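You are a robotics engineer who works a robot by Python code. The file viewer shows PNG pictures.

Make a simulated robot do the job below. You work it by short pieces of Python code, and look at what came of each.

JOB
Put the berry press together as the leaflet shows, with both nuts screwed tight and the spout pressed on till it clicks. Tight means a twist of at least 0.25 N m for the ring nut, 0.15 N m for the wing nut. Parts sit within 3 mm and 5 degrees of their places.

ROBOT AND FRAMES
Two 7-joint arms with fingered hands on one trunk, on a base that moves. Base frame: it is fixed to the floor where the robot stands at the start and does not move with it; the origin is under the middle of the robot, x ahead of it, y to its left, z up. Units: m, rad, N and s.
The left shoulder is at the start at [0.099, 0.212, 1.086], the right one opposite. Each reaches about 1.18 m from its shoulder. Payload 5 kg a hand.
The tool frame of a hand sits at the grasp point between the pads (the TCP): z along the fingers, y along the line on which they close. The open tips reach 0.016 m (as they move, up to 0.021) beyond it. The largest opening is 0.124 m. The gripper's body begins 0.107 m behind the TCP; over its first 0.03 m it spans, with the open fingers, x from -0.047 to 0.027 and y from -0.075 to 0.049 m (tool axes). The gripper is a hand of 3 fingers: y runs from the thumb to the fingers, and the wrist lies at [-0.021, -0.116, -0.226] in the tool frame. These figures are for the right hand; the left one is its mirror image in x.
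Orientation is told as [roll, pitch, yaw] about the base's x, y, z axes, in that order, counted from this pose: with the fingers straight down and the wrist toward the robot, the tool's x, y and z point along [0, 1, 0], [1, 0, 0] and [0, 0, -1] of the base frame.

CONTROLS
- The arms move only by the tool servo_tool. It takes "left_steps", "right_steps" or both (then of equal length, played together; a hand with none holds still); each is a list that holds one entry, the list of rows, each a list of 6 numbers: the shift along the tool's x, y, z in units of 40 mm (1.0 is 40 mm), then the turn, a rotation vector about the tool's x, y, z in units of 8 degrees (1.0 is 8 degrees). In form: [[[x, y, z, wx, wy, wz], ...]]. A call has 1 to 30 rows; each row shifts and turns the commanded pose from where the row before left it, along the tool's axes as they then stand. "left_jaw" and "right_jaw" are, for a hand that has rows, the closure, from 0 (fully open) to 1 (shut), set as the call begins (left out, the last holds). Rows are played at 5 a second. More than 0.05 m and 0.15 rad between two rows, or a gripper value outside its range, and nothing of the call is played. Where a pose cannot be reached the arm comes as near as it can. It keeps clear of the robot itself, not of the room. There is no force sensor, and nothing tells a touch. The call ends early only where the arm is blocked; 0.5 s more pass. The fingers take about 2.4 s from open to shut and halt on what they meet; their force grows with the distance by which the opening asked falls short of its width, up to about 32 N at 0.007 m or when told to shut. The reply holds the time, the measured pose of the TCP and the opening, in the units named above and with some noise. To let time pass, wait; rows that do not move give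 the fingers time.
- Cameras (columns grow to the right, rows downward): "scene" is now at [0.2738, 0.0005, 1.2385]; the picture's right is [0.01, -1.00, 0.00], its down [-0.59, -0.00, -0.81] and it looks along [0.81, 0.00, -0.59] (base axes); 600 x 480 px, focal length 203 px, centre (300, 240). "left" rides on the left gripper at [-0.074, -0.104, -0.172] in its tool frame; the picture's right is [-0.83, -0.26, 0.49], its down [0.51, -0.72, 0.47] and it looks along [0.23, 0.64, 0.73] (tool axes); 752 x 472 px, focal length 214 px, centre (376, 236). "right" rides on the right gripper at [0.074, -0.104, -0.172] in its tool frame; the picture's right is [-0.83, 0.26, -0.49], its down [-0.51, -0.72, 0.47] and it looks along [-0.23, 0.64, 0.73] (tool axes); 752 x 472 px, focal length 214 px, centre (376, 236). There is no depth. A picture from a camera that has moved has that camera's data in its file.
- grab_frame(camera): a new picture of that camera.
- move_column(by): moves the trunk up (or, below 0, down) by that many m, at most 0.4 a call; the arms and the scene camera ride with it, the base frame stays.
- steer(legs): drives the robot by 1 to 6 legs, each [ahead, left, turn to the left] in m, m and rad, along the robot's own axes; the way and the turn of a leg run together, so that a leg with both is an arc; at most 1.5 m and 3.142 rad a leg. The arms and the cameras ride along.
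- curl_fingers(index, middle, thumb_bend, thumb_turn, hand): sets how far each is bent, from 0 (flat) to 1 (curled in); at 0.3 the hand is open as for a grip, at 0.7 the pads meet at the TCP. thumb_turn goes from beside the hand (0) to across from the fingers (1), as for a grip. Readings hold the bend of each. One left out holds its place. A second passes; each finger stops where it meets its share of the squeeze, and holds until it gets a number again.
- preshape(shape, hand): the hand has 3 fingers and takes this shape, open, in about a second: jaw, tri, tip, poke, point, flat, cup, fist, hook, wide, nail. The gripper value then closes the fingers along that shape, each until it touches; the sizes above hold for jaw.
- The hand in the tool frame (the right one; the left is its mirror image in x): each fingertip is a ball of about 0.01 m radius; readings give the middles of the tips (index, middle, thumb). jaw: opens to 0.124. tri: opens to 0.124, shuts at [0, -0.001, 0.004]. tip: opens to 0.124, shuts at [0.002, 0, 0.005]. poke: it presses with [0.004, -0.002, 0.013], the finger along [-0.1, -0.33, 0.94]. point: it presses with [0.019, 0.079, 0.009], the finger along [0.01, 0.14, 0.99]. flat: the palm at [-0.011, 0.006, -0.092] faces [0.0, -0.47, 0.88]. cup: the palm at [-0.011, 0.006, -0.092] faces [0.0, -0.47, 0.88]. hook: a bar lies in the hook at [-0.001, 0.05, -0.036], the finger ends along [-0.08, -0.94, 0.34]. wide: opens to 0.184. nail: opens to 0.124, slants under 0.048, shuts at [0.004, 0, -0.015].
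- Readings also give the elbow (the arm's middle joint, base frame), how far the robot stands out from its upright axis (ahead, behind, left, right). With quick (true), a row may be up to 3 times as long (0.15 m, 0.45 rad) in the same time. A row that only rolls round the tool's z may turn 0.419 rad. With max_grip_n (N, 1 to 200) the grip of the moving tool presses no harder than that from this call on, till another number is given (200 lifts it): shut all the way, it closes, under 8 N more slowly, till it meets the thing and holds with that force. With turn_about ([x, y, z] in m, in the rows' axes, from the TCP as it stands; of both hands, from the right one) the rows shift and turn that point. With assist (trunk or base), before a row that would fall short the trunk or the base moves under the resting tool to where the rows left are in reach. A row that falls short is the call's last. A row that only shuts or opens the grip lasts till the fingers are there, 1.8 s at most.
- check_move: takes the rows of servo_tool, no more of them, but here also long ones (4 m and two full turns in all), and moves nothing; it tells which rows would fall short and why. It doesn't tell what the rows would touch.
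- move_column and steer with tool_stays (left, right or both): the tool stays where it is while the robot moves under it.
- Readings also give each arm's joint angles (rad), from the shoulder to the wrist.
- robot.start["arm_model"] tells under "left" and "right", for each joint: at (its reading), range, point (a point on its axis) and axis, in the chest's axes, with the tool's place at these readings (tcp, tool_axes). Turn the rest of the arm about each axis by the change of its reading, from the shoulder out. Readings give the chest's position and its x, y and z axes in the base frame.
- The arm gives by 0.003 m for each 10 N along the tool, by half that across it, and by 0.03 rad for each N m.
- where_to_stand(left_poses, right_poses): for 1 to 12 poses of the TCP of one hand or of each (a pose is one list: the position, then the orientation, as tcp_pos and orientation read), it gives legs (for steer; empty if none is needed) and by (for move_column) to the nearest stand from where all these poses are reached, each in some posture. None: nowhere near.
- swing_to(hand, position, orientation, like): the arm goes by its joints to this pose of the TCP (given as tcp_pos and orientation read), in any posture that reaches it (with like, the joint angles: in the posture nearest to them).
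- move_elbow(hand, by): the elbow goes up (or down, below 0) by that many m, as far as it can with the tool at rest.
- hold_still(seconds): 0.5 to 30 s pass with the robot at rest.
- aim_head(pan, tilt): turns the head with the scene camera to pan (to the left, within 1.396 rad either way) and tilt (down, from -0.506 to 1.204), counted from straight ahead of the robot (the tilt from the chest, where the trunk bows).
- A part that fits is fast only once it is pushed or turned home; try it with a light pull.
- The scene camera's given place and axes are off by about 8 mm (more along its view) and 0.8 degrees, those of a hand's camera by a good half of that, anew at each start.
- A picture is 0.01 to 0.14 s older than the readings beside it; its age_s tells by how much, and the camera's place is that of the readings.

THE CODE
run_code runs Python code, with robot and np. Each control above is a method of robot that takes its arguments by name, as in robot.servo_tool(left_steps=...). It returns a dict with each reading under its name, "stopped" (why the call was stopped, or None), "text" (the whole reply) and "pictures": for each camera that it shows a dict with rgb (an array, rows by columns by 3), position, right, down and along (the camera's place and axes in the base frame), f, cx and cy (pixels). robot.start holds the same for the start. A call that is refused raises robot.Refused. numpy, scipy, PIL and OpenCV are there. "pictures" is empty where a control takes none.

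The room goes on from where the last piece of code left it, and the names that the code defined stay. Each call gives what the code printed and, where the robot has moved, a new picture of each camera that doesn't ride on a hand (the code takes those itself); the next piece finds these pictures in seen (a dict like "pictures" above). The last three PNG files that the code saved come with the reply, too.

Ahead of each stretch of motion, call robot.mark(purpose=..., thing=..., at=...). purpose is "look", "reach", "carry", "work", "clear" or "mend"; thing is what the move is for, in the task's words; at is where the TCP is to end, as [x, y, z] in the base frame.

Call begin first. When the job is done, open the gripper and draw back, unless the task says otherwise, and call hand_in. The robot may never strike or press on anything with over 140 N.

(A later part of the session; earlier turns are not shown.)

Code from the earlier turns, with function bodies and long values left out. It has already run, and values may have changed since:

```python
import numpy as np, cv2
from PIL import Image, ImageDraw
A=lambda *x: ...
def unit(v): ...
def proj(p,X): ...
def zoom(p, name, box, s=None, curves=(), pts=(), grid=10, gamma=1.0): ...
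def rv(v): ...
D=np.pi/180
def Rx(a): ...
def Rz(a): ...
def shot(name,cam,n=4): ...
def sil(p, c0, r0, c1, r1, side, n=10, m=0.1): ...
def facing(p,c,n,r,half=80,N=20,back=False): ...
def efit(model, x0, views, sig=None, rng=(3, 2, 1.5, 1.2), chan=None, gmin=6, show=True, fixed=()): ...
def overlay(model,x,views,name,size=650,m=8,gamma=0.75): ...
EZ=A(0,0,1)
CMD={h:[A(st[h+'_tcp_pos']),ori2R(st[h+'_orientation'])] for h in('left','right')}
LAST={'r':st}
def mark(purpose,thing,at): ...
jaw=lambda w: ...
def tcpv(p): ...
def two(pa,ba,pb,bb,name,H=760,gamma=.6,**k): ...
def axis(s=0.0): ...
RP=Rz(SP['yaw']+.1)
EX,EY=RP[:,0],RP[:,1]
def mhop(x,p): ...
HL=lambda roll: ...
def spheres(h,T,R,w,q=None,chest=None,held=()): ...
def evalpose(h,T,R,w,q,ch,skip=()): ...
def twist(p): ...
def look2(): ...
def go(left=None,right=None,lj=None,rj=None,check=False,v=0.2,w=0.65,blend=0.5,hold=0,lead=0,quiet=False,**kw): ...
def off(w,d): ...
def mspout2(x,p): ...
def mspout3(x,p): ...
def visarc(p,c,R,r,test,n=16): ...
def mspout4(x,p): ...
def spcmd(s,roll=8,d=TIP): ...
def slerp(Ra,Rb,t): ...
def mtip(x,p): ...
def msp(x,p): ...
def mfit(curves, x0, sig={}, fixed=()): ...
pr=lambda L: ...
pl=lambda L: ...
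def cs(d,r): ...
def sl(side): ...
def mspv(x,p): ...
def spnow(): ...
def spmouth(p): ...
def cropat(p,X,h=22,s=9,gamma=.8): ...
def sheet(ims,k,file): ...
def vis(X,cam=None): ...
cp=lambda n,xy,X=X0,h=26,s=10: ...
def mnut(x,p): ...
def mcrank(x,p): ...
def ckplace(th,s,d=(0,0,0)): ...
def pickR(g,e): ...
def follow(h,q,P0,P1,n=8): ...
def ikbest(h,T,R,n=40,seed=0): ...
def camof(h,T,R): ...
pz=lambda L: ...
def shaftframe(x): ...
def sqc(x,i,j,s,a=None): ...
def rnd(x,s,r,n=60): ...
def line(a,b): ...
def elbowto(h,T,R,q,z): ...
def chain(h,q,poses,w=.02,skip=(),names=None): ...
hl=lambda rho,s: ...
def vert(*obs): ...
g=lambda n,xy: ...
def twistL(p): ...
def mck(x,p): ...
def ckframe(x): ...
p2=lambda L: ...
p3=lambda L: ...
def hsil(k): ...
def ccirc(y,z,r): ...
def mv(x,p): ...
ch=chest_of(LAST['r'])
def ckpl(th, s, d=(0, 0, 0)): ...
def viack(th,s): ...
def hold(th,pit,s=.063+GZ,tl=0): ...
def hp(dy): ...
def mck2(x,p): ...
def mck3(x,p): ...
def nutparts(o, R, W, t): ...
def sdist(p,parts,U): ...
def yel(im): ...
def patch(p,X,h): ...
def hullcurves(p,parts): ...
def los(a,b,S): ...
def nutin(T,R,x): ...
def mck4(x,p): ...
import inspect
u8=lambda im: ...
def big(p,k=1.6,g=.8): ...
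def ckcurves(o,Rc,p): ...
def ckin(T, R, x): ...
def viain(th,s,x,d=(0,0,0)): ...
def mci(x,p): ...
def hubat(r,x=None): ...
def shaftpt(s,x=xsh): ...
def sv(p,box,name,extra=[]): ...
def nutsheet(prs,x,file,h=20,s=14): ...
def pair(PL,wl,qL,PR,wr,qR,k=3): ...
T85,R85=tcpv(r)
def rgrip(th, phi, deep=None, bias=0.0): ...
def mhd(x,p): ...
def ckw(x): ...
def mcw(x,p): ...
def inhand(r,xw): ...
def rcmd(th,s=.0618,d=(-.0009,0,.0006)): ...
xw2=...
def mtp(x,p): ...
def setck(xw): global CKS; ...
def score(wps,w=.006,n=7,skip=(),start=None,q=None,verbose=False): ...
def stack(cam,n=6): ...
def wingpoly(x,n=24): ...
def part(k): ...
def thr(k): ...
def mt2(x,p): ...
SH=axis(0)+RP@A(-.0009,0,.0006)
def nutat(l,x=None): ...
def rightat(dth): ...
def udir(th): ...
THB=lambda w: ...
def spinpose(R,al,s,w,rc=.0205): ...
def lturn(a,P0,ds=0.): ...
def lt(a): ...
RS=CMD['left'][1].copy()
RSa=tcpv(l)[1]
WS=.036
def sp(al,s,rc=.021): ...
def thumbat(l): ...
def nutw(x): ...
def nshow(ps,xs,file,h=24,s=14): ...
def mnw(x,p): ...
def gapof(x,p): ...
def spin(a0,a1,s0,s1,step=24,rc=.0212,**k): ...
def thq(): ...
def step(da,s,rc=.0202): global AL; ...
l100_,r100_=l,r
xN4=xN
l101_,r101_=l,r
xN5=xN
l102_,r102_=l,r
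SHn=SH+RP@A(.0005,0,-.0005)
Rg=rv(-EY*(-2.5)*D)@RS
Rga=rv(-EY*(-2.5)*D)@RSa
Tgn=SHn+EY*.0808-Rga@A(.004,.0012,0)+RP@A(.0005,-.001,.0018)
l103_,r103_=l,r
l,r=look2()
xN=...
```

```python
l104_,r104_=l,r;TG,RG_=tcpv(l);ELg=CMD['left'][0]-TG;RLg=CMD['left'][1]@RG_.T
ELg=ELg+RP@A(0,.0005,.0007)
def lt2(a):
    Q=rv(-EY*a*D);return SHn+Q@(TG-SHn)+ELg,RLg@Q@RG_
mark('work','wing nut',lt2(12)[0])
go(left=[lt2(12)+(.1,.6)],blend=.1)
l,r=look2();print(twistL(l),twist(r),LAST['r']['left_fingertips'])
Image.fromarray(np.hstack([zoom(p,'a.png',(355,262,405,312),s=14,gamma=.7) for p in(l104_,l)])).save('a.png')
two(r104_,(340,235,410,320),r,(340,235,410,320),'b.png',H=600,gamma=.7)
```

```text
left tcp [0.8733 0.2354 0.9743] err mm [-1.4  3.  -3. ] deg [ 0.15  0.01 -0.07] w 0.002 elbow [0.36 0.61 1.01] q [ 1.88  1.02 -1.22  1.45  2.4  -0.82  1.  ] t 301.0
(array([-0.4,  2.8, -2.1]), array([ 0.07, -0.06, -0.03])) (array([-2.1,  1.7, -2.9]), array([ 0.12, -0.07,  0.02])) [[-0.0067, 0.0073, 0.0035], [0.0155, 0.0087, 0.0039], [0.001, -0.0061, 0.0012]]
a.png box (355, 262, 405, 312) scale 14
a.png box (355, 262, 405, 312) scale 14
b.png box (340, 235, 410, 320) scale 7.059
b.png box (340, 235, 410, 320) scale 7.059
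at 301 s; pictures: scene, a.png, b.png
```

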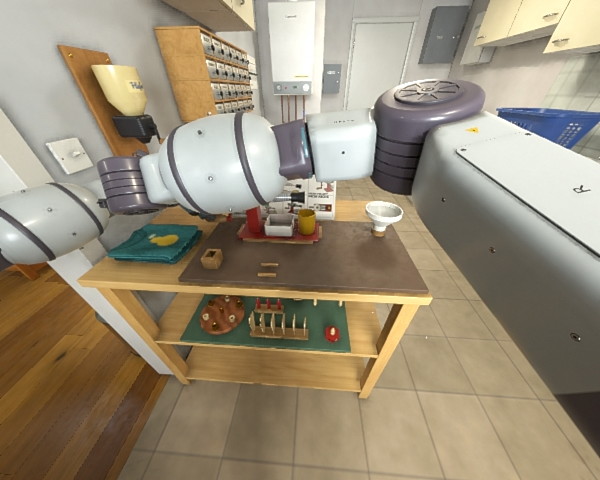

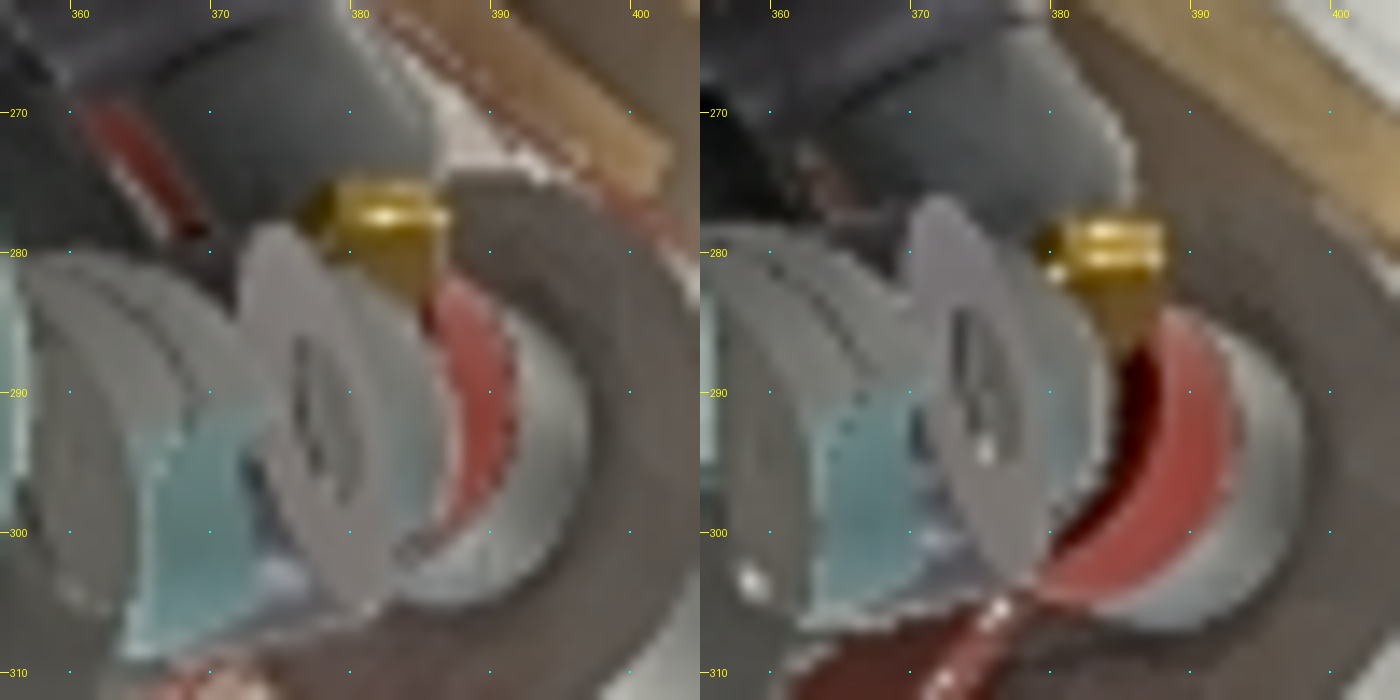

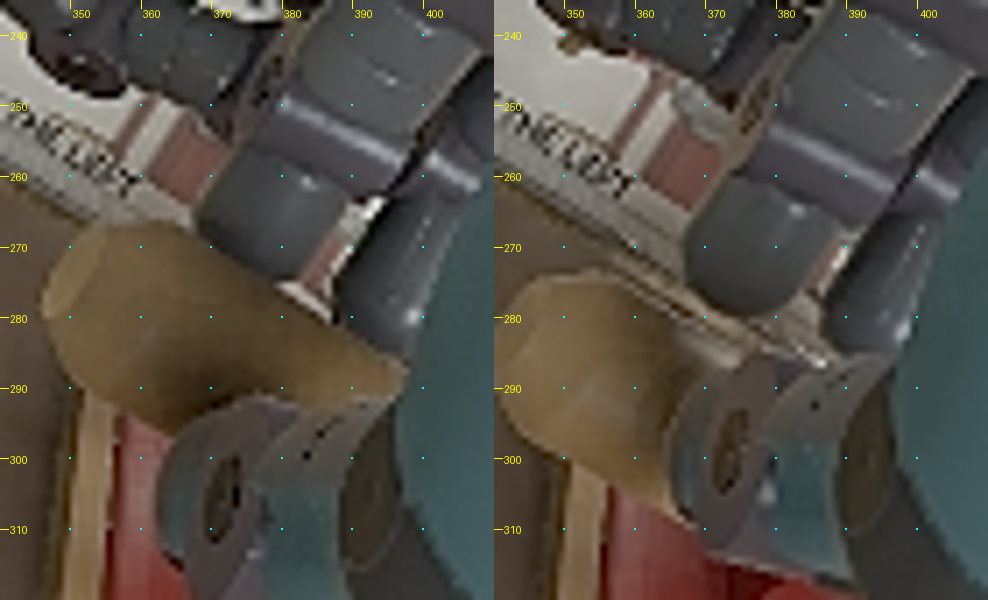

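```python
l,r=look2();print(twistL(l),twist(r));print({k:LAST['r'][k] for k in('right_gripper_width','right_fingertips','left_gripper_width')})
def mcw2(x,p):
    o,R=ckw(x);a=o-R[:,1]*.0851;n=R[:,2]
    return [(sil(p,a+n*.042,.0125,a+n*.054,.0125,1,5),None),(sil(p,a+n*.040,.0125,a+n*.054,.0125,-1,5),None),(facing(p,a+n*.0656,n,.0081,70,10,back=True),None)]
x0={**xw2,'th':119.,'a':0.,'b':0.,'dx':-.0005,'dz':0.,'s':.0625}
overlay(mcw2,x0,[l,r],'b.png',size=700,m=25)
xw3=efit(mcw2,x0,[l,r],sig=dict(th=3,s=.0005,dx=.0005,dz=.0005,a=1,b=1),fixed=('az','aw'),rng=(4,2,1.5,1.2))
overlay(mcw2,xw3,[l,r],'a.png',size=700,m=25);print(inhand(r,xw3))
```

```text
(array([-0.5,  2.8, -2. ]), array([ 0.02, -0.03, -0.04])) (array([-2.1,  1.7, -2.9]), array([ 0.11, -0.07,  0.02]))
{'right_gripper_width': 0.0152, 'right_fingertips': [[0.0079, 0.007, 0.0025], [-0.0152, 0.0139, 0.0041], [0.0013, -0.0108, 0.0]], 'left_gripper_width': 0.002}
th=117.0659(0.8653) s=0.0625(0.0005) dx=-0.0017(0.0005) dz=-0.0002(0.0006) a=1.5071(0.3443) b=1.0558(1.2621) | n 38 med 0.36
(array([ 1. , -5.1, 25.3]), array([ 0.991, -0.04 , -0.131]), np.float64(91.9))
at 301 s; pictures: b.png, a.png
```

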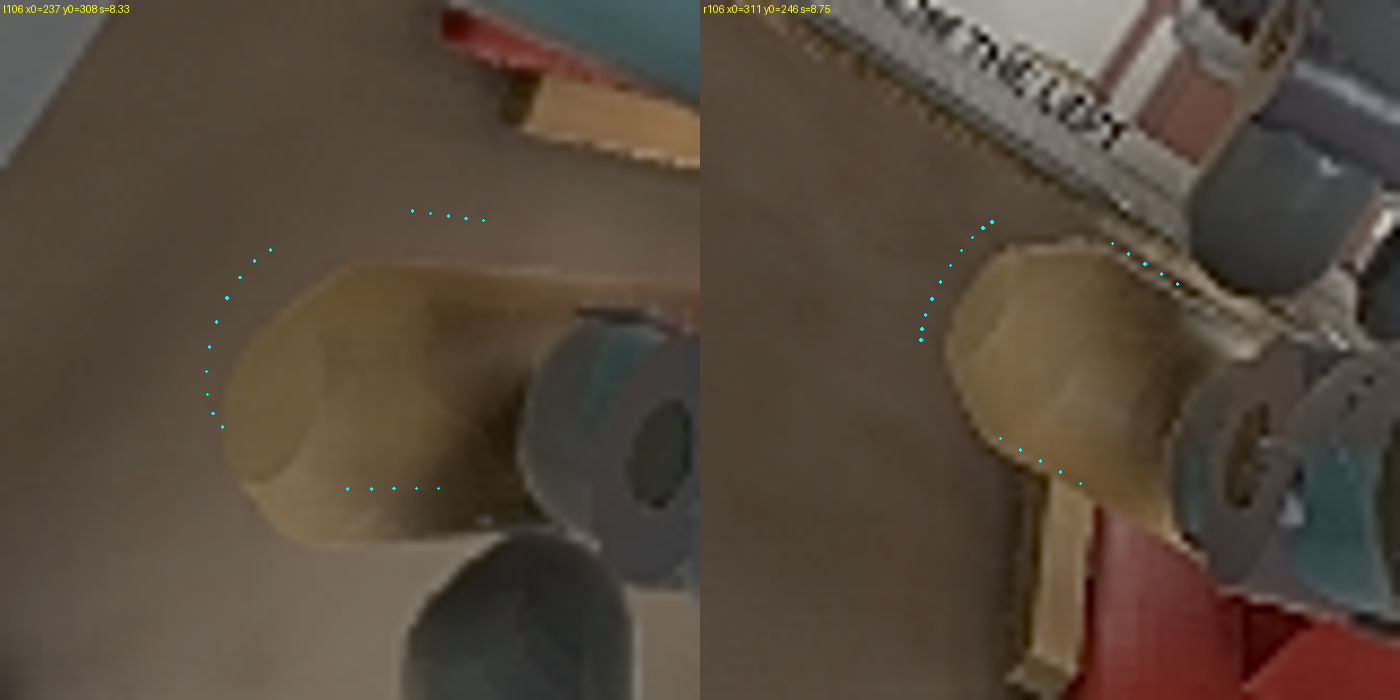

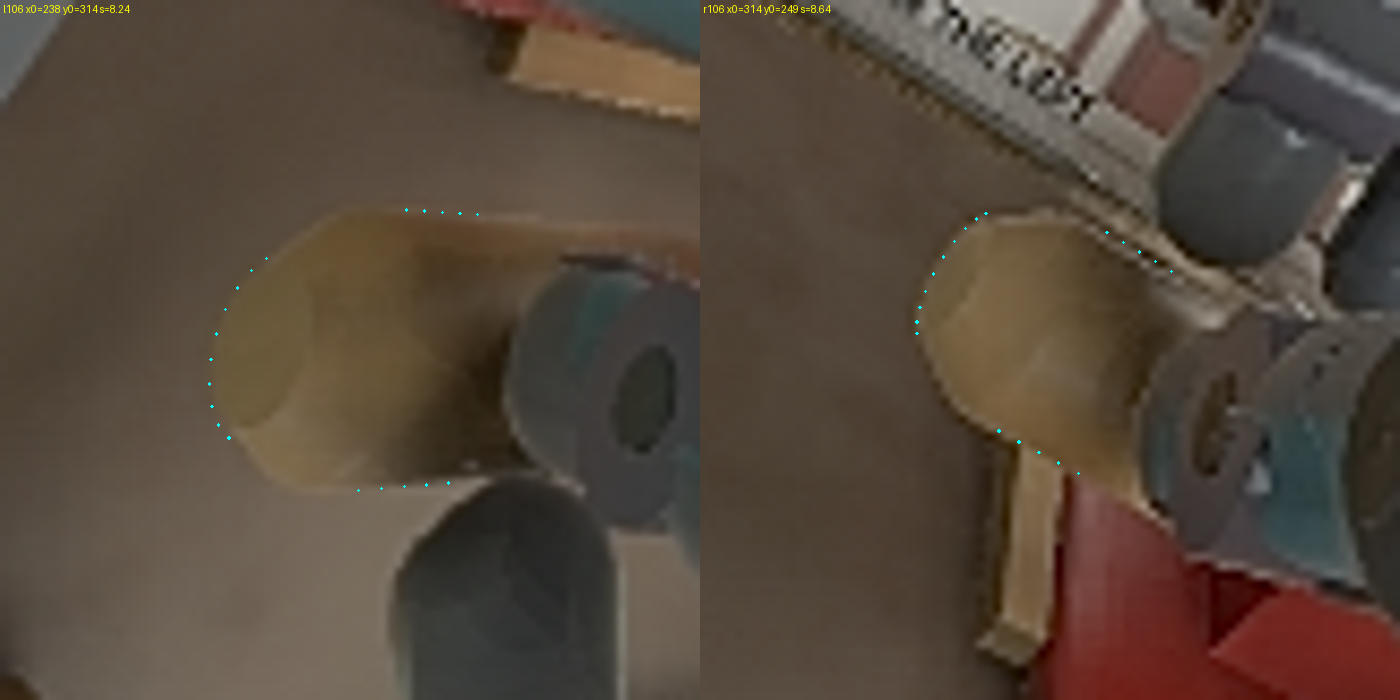

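```python
qL=A(LAST['r']['left_joint angles']);qR=A(LAST['r']['right_joint angles']);TR_,RR_=tcpv(r);TL_,RL_=tcpv(l)
o_,Rc_=ckw(xw3);HC=o_-Rc_[:,1]*.0851+Rc_[:,2]*.0375;setck(xw3)
def rg2(phi,z,th=117.):
    Q=rv(-EY*(th-117)*D);R=rv(-EY*(th-phi)*D)@R85@Rz(-1.);return SHn+Q@(HC-SHn)-R@A(0,-.0015,z),R
Ws=[rg2(80,.025),rg2(68,.012),rg2(65,-.002)]
q=qR;P0=(TR_,RR_)
for P in Ws:
    q=follow('right',q,P0,P);P0=P;q,e,txt=evalpose('right',*P,.038,q,ch,('crank',));print(np.round(q,2),round(e,4),txt,'|',pair((TL_,RL_),.003,qL,P,.038,q))
EOr=RP@A(.002,-.0015,.003)
go(right=[(P[0]+EOr,P[1]) for P in Ws],check=True)
# thumb push afterwards
for al in(70,90,110,130,150):
    P=spinpose(RL_,al,.0765,.036,.0195);print(al,pair(P,.036,qL,Ws[-1],.02,q),evalpose('left',*P,.036,qL,ch,('shaft',))[2])
```

```text
[ 2.42 -0.   -1.83  1.74 -2.64  1.67 -1.22] 0.0 middle-barrel 42 middle-shaft 52 index-shaft 58 thumb-block 59 | Lthumb-Rindex 25 Lthumb-Rmiddle 27 Lmiddle-Rmiddle 48
[ 2.41 -0.05 -1.95  1.75 -2.83  1.75 -1.11] 0.0 middle-barrel 42 thumb-block 43 middle-shaft 51 index-shaft 56 | Lthumb-Rindex 28 Lthumb-Rmiddle 30 Lmiddle-Rmiddle 44
[ 2.44 -0.08 -2.03  1.72 -2.84  1.74 -1.04] 0.0 middle-barrel 35 thumb-block 39 middle-shaft 43 index-shaft 50 | Lthumb-Rindex 23 Lthumb-Rmiddle 24 Lmiddle-Rmiddle 35
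7 rows: every row is in reach
right fingertips at the last pose, as now bent (base frame): [[0.81, 0.26, 0.936], [0.809, 0.237, 0.939], [0.794, 0.254, 0.919]]
70 Lthumb-Rmiddle 19 Lthumb-Rindex 21 Lmiddle-Rmiddle 57 thumb-crank 6 thumb-barrel 16 index-barrel 17 index-crank 20
90 Lthumb-Rmiddle 16 Lthumb-Rindex 16 Lmiddle-Rmiddle 58 thumb-crank 5 thumb-barrel 16 index-barrel 19 index-crank 22
110 Lthumb-Rindex 15 Lthumb-Rmiddle 16 Lthumb-Rthumb 59 thumb-crank 3 thumb-barrel 16 index-barrel 22 arm-wall 27
130 Lthumb-Rindex 16 Lthumb-Rmiddle 19 Lthumb-Rthumb 58 thumb-crank 2 thumb-barrel 16 palm-towel 24 arm-wall 27
150 Lthumb-Rindex 20 Lthumb-Rmiddle 23 Lthumb-Rthumb 59 thumb-crank 3 thumb-barrel 16 palm-towel 20 arm-wall 26
at 301 s; pictures: scene
```

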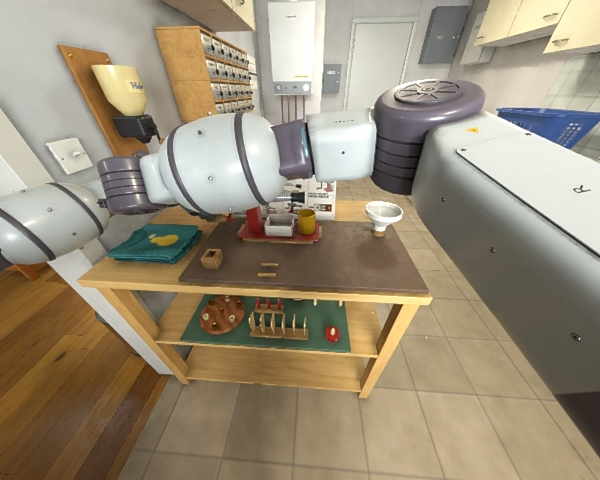

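```python
Ws[0]=rg2(80,.028)
mark('mend','crank',Ws[-1][0])
go(right=[(Ws[0][0]+EOr,Ws[0][1],.05,.7),(Ws[1][0]+EOr,Ws[1][1],.05),(Ws[2][0]+EOr,Ws[2][1],.04)],rj=jaw(.039),blend=.3)
l,r=look2();print(twistL(l),twist(r),LAST['r']['right_fingertips'])
xw4=efit(mcw2,xw3,[l,r],sig=dict(th=3,s=.0005,dx=.0005,dz=.0005,a=1,b=1),fixed=('az','aw'),rng=(3,2,1.5,1.2))
overlay(mcw2,xw4,[l,r],'a.png',size=700,m=25);print(inhand(r,xw4))
```

```text
right tcp [0.7992 0.2553 0.9299] err mm [-1.3  2.6 -5. ] deg [ 0.18 -0.02  0.23] w 0.039 elbow [ 0.57 -0.15  1.17] q [ 2.42 -0.07 -2.01  1.72 -2.86  1.74 -1.05] t 303.9
(array([-0.5,  3.1, -2.1]), array([-0.02, -0.08, -0.09])) (array([-1.8,  2.3, -5. ]), array([ 0.18, -0.01,  0.18])) [[0.0085, 0.029, 0.0051], [-0.0161, 0.0293, 0.0049], [0.0002, -0.0298, 0.0048]]
th=117.1469(1.3998) s=0.0625(0.0004) dx=-0.0015(0.0004) dz=-0.0001(0.0005) a=0.1220(0.3326) b=-1.3732(2.4553) | n 25 med 0.36
(array([ 1.4,  0.1, -1.4]), array([ 0.998, -0.048,  0.028]), np.float64(65.1))
at 304 s; pictures: scene, a.png
```

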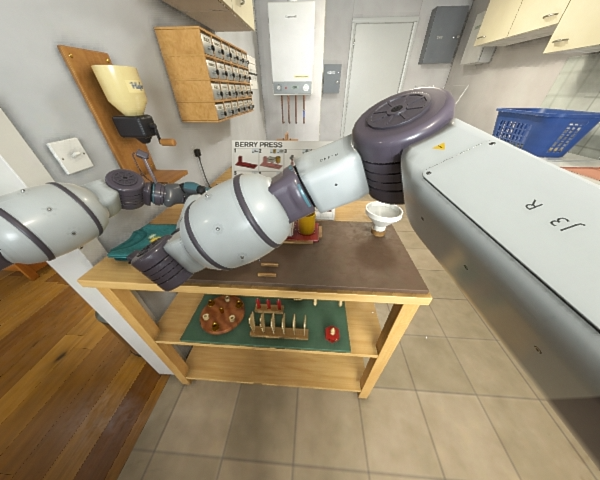

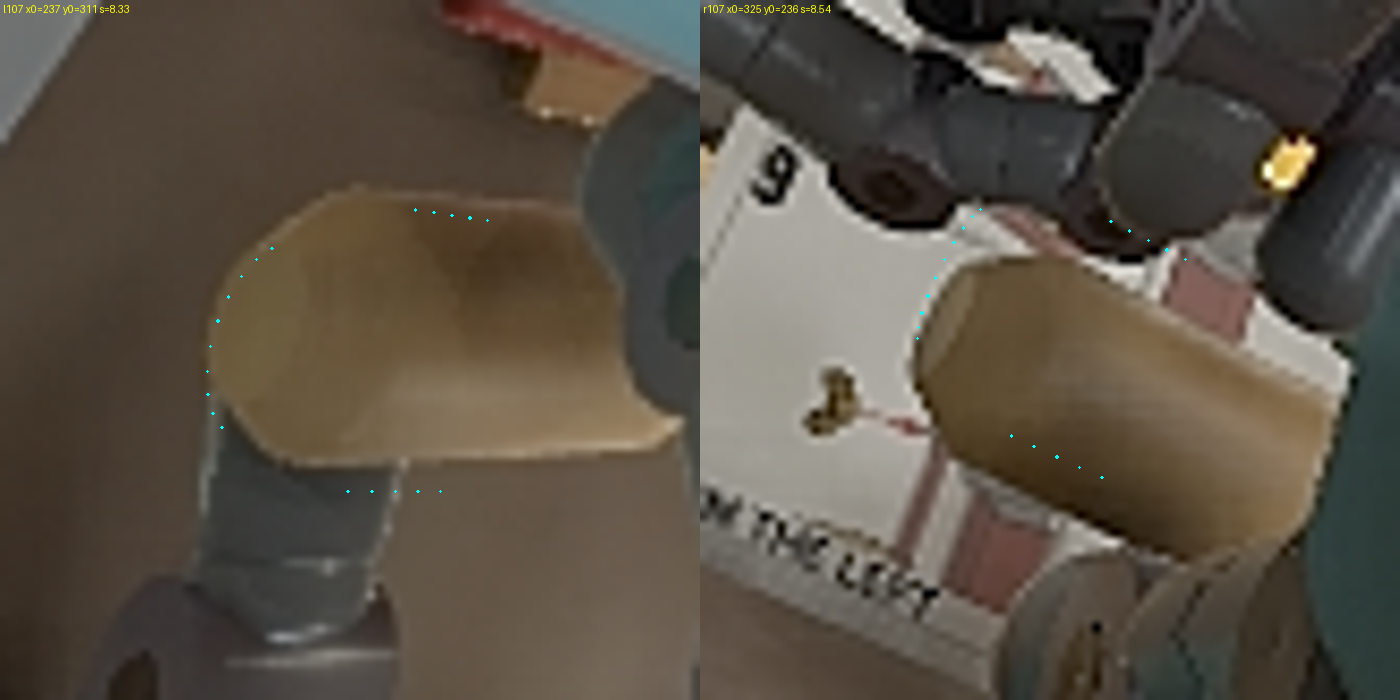

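```python
xw4=efit(mcw2,{**xw3,'th':121.5},[l,r],sig=dict(th=3,s=.0005,dx=.0005,dz=.0005,a=1,b=1),fixed=('az','aw'),rng=(3,2,1.5,1.2))
overlay(mcw2,xw4,[l,r],'b.png',size=700,m=25);ih=inhand(r,xw4);print(ih)
l107_,r107_=l,r
```

```text
th=122.9764(0.7760) s=0.0625(0.0004) dx=-0.0020(0.0004) dz=-0.0004(0.0006) a=1.6265(0.3148) b=3.1521(1.1553) | n 45 med 0.27
(array([-1.1, -3.4,  3.3]), array([ 0.998, -0.045, -0.054]), np.float64(70.9))
at 304 s; pictures: b.png
```

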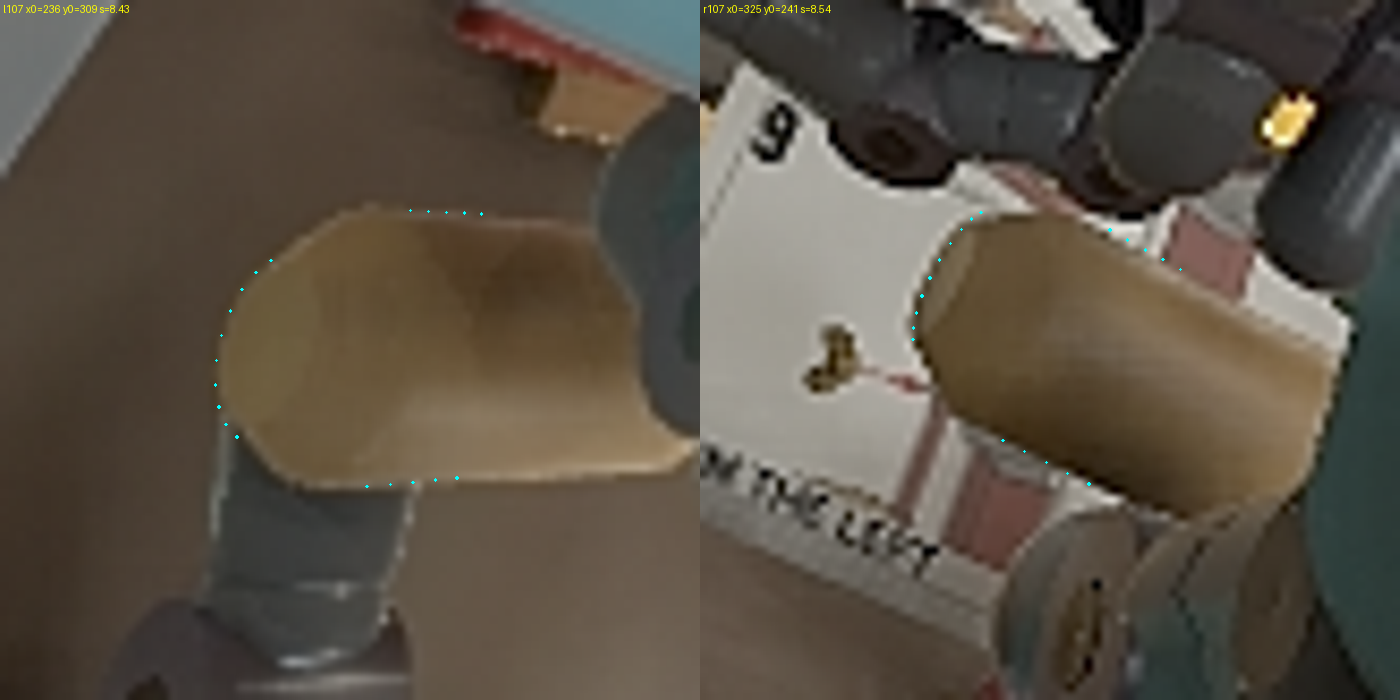

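```python
Rr=CMD['right'][1]
go(right=[(CMD['right'][0]+Rr@A(-.001,-.0024,.006),None,.03)],blend=.1,rj=jaw(.033),quiet=True)
go(right=[],rj=1,max_grip_n=22,hold=3)
l,r=look2();print(twistL(l),twist(r),LAST['r']['right_fingertips'],LAST['r']['left_fingertips'])
xw5=efit(mcw2,xw4,[l,r],sig=dict(th=3,s=.0005,dx=.0005,dz=.0005,a=1,b=1),fixed=('az','aw'),rng=(3,2,1.5,1.2))
overlay(mcw2,xw5,[l,r],'b.png',size=700,m=25);print(inhand(r,xw5))
Image.fromarray(np.hstack([zoom(p,'a.png',(355,262,405,312),s=11,gamma=.7) for p in(l106,l107,l)])).save('a.png')
```

```text
right tcp [0.8029 0.2534 0.9269] err mm [-0.8  1.8 -2.5] deg [0.04 0.06 0.15] w 0.0181 elbow [ 0.56 -0.15  1.17] q [ 2.42 -0.07 -2.02  1.72 -2.86  1.74 -1.05] t 306.5
(array([-0.3,  3.4, -2.3]), array([-0.02, -0.06, -0.09])) (array([-1. ,  2.2, -3.8]), array([0.13, 0.18, 0.2 ])) [[0.0084, 0.0146, 0.0059], [-0.0151, 0.0158, 0.005], [-0.0003, -0.0225, 0.003]] [[-0.0058, 0.0062, 0.0032], [0.0155, 0.0087, 0.0039], [0.0021, -0.0054, 0.002]]
th=122.3803(0.5426) s=0.0623(0.0005) dx=-0.0019(0.0004) dz=-0.0004(0.0005) a=1.3698(0.3250) b=3.1142(0.7387) | n 44 med 0.14
(array([ 0.1, -1.9, -3.3]), array([ 0.998, -0.04 , -0.053]), np.float64(70.5))
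a.png box (355, 262, 405, 312) scale 11
a.png box (355, 262, 405, 312) scale 11
a.png box (355, 262, 405, 312) scale 11
at 307 s; pictures: scene, b.png, a.png
```

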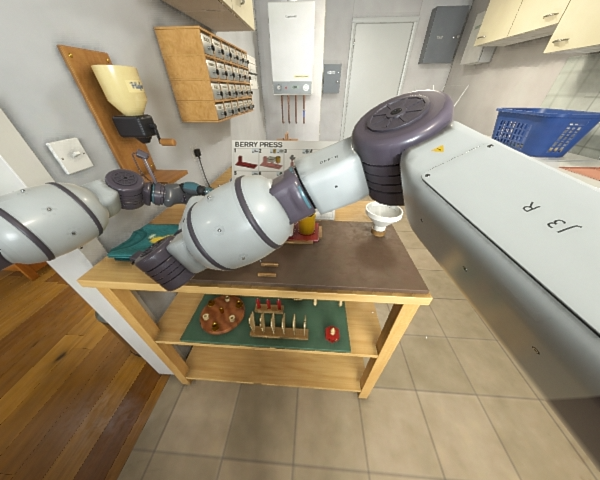

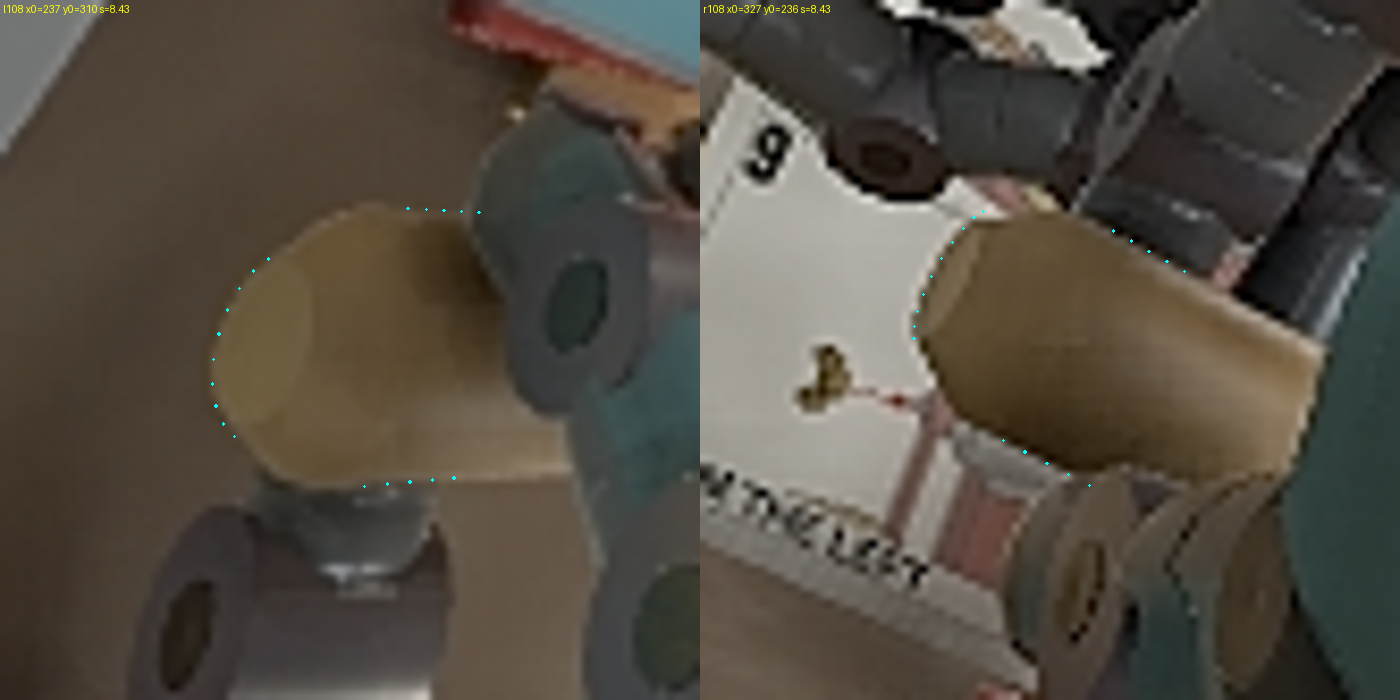

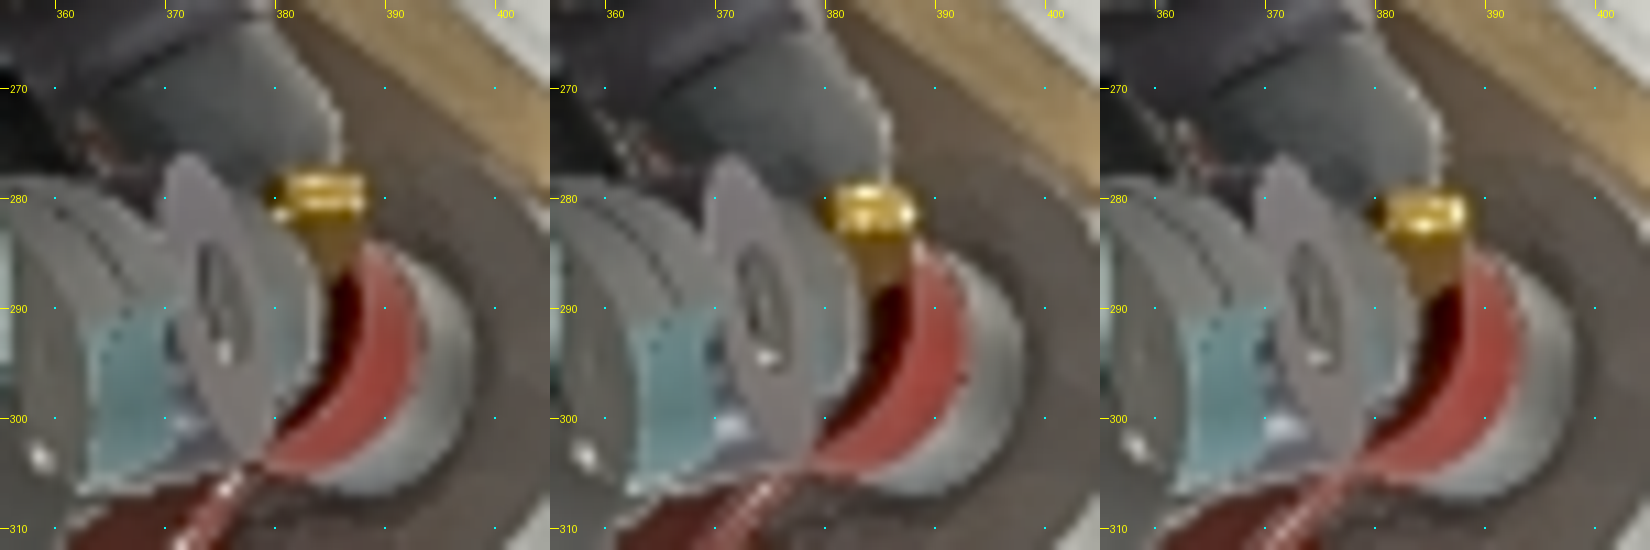

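```python
RS=CMD['left'][1].copy();RSa=tcpv(l)[1];ELs=RP@A(.0008,-.0012,.0012)
mark('work','wing nut',sp(140,.0765)[0])
go(left=[(CMD['left'][0]+EY*.002,None,.01,.4),sp(80,.0775,.025)+(.05,),sp(110,.077,.0205)+(.05,)],lj=jaw(WS),lead=1,blend=.2)
l,r=look2();print(twistL(l),twist(r),thumbat(l),LAST['r']['left_fingertips'][2]);l109_,r109_=l,r
xN=efit(mnw,{**xN4,'s':.0625,'dx':-.0005,'hx':-.0005,'dz':-.001,'hz':-.001,'ha':35},[l],sig=dict(s=.003,dx=.001,dz=.001,hx=.001,hz=.001,h=.0005),fixed=('th','sh','ha'),rng=(1.5,1.2));print('gap',gapof(xN,l))
nshow([l],[{**xN,'th':153.}],'a.png',s=16)
```

```text
left tcp [0.8758 0.2325 0.9461] err mm [-0.8  2.4 -2.3] deg [0.24 0.04 0.07] w 0.0379 elbow [0.37 0.6  1.  ] q [ 1.85  1.01 -1.23  1.44  2.41 -0.8   0.96] t 309.9
(array([-1.4,  1.6, -1.3]), array([ 0.17, -0.01,  0.05])) (array([-1.5,  1.5, -3.9]), array([0.08, 0.05, 0.32])) [108.   22.3  76.5] [0.0007, -0.0297, 0.0038]
s=0.0620(0.0013) dx=-0.0018(0.0003) dz=-0.0012(0.0007) hx=-0.0014(0.0001) hz=-0.0011(0.0001) h=0.0120(0.0005) | n 45 med 0.07
gap -0.5218826591466351
at 310 s; pictures: scene, a.png
```

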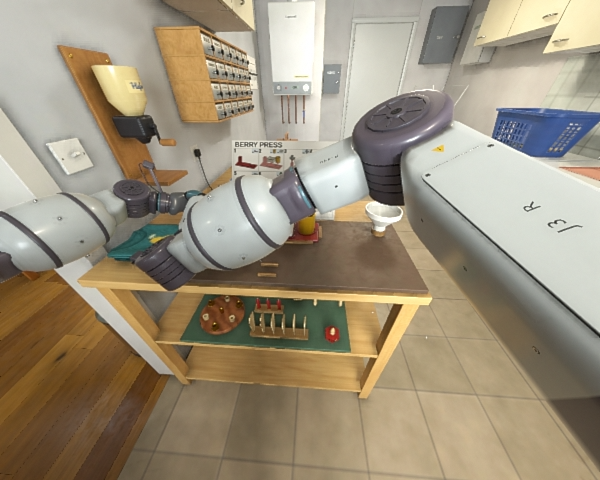

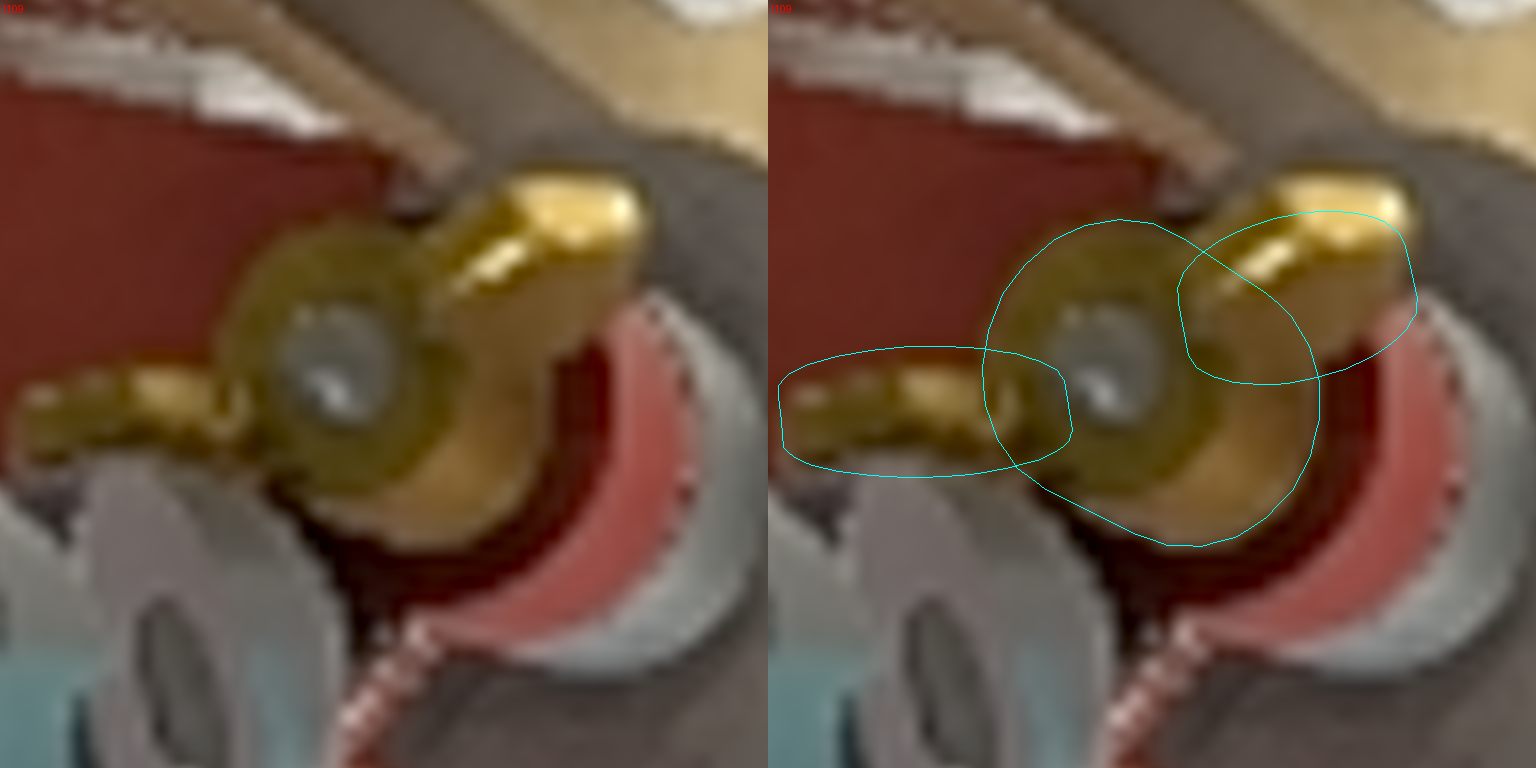

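```python
xN7=xN;AL=110
step(32,.077,rc=.0203)
l,r=look2();print(twistL(l),twist(r),thumbat(l));l110_,r110_=l,r
xN=efit(mnw,xN7,[l],sig=dict(s=.003,dx=.001,dz=.001,hx=.001,hz=.001,h=.0005),fixed=('th','sh','ha'),rng=(2,1.5,1.2));print('gap',gapof(xN,l))
nshow([l109_,l],[{**xN7,'th':147.},{**xN,'th':157.}],'a.png',s=14)
xw6=efit(mcw2,xw5,[l,r],sig=dict(th=3,s=.0005,dx=.0005,dz=.0005,a=1,b=1),fixed=('az','aw'),rng=(3,2,1.5,1.2));print(inhand(r,xw6))
two(r109_,(340,235,410,320),r,(340,235,410,320),'b.png',H=600,gamma=.7)
```

```text
142 [114.9  21.4  76.4] lag 27.1 [-0.0007, -0.0359, 0.0038] [-1.5  1.3  0.1]
(array([-2.5,  2.6,  0.6]), array([ 0.07, -0.07, -0.03])) (array([-1.6,  1.6, -3.7]), array([0.04, 0.05, 0.28])) [114.9  21.7  77.7]
s=0.0629(0.0013) dx=-0.0015(0.0003) dz=-0.0011(0.0006) hx=-0.0010(0.0001) hz=-0.0013(0.0001) h=0.0120(0.0005) | n 43 med 0.05
gap -0.35450855639749895
th=120.4575(0.6222) s=0.0619(0.0007) dx=-0.0025(0.0005) dz=-0.0005(0.0005) a=1.6551(0.4558) b=2.7543(0.7722) | n 44 med 0.36
(array([-0.1, -1.3, -5.5]), array([ 0.998, -0.042, -0.048]), np.float64(68.5))
b.png box (340, 235, 410, 320) scale 7.059
b.png box (340, 235, 410, 320) scale 7.059
at 311 s; pictures: scene, a.png, b.png
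```

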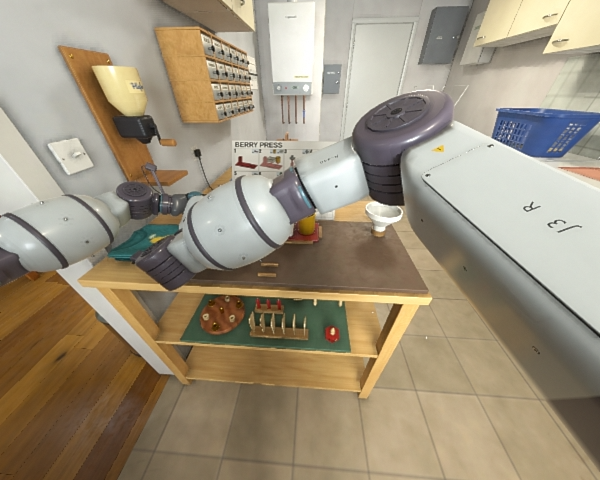

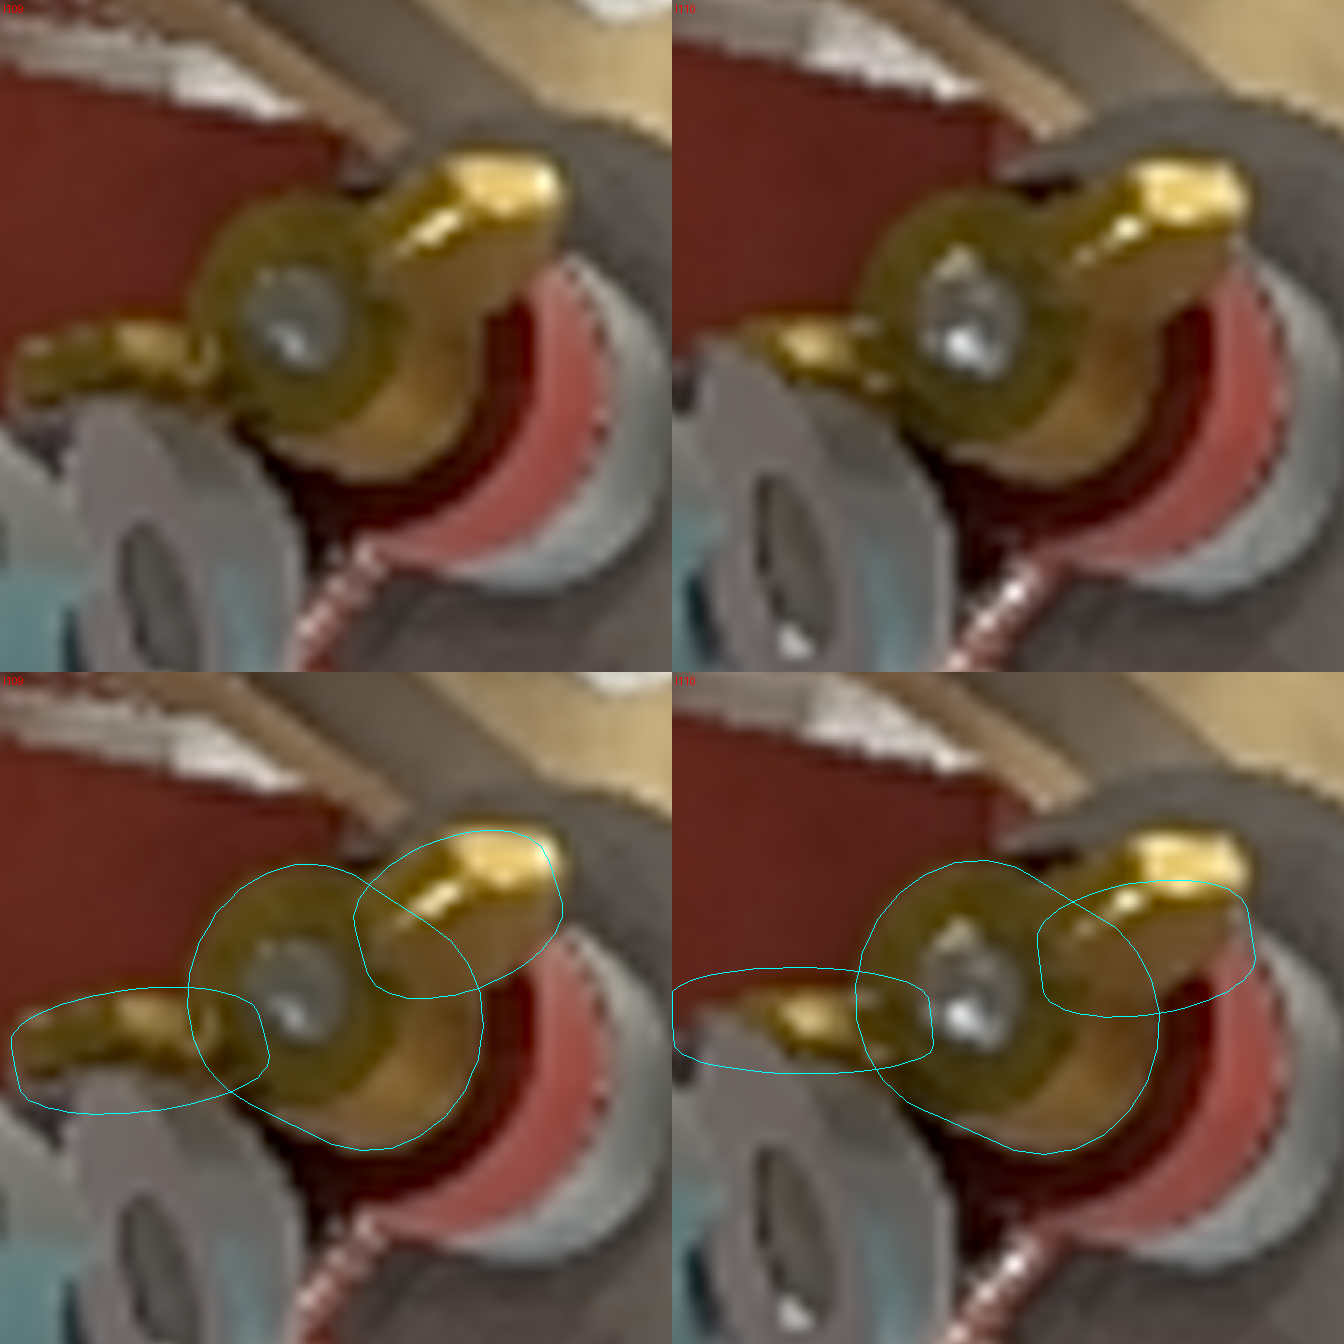

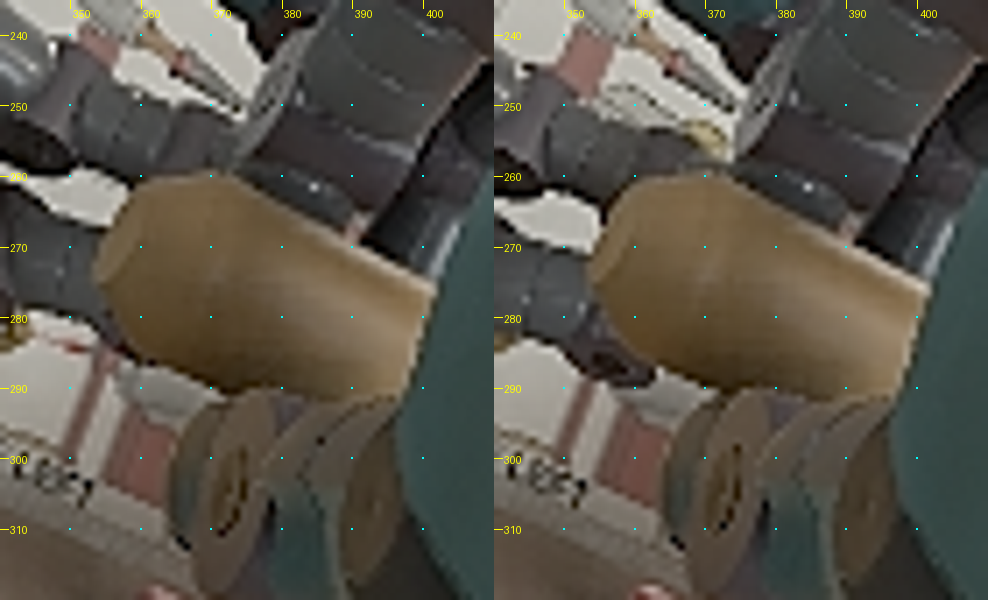

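```python
qL=A(LAST['r']['left_joint angles']);qR=A(LAST['r']['right_joint angles']);TR_,RR_=tcpv(r);TL_,RL_=tcpv(l)
SR=spheres('right',TR_,RR_,.02,qR,ch);setck(xw5);THR=axis(0)+EZ*.05
Wa=spinpose(RL_,95,.079,.036,.024);Wb=spinpose(RL_,70,.103,.036,.028)
for d,yaw,pit,rho in(((-.01,.15,.03),25,0,-37),((-.02,.155,.04),30,10,-37),((0,.15,.045),25,15,-30),((-.02,.15,.05),30,0,-30),((-.03,.16,.06),35,10,-30),((-.01,.15,.05),30,-10,-37)):
    Pf=(SH+RP@A(d),Rz(yaw)@RP@Rx(pit)@RP.T@HL(rho));c=camof('left',*Pf)
    print(d,yaw,pit,rho,score([Wa,Wb,Pf],w=.036,n=5,start=(TL_,RL_),skip=('shaft','crank')),'| px',proj(c,THR).round(),round(np.linalg.norm(THR-c['position']),3),np.round(unit(THR-c['position'])@RP,2),'los',round(los(c['position'],THR,[x for x in spheres('left',*Pf,.036) if x[0]!='cam'])*1000))
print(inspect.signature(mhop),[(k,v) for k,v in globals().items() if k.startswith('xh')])
sc=shot('s110','scene');Image.fromarray(np.hstack([cropat(sc,A(.8555,-.2757,.9),h=30,s=12),cropat(r88,A(.8555,-.2757,.9),h=60,s=6)])).save('a.png')
```

```text
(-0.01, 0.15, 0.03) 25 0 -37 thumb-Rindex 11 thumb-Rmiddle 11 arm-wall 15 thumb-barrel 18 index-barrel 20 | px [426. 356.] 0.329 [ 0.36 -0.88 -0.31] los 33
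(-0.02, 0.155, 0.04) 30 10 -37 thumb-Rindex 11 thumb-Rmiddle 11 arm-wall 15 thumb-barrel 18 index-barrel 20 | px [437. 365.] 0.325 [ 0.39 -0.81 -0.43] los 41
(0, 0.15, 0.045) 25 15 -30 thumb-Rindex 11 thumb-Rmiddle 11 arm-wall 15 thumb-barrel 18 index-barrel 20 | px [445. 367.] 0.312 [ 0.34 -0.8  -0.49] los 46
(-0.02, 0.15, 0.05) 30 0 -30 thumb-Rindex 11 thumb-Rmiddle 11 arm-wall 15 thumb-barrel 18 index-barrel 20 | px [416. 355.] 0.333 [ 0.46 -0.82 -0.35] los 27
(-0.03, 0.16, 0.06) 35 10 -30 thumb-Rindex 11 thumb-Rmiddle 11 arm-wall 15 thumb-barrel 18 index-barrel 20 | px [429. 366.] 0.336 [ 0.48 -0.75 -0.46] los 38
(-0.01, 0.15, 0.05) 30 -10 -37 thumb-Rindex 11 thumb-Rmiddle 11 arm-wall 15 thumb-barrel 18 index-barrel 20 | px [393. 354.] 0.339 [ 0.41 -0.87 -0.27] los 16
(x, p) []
at 311 s; pictures: a.png
```

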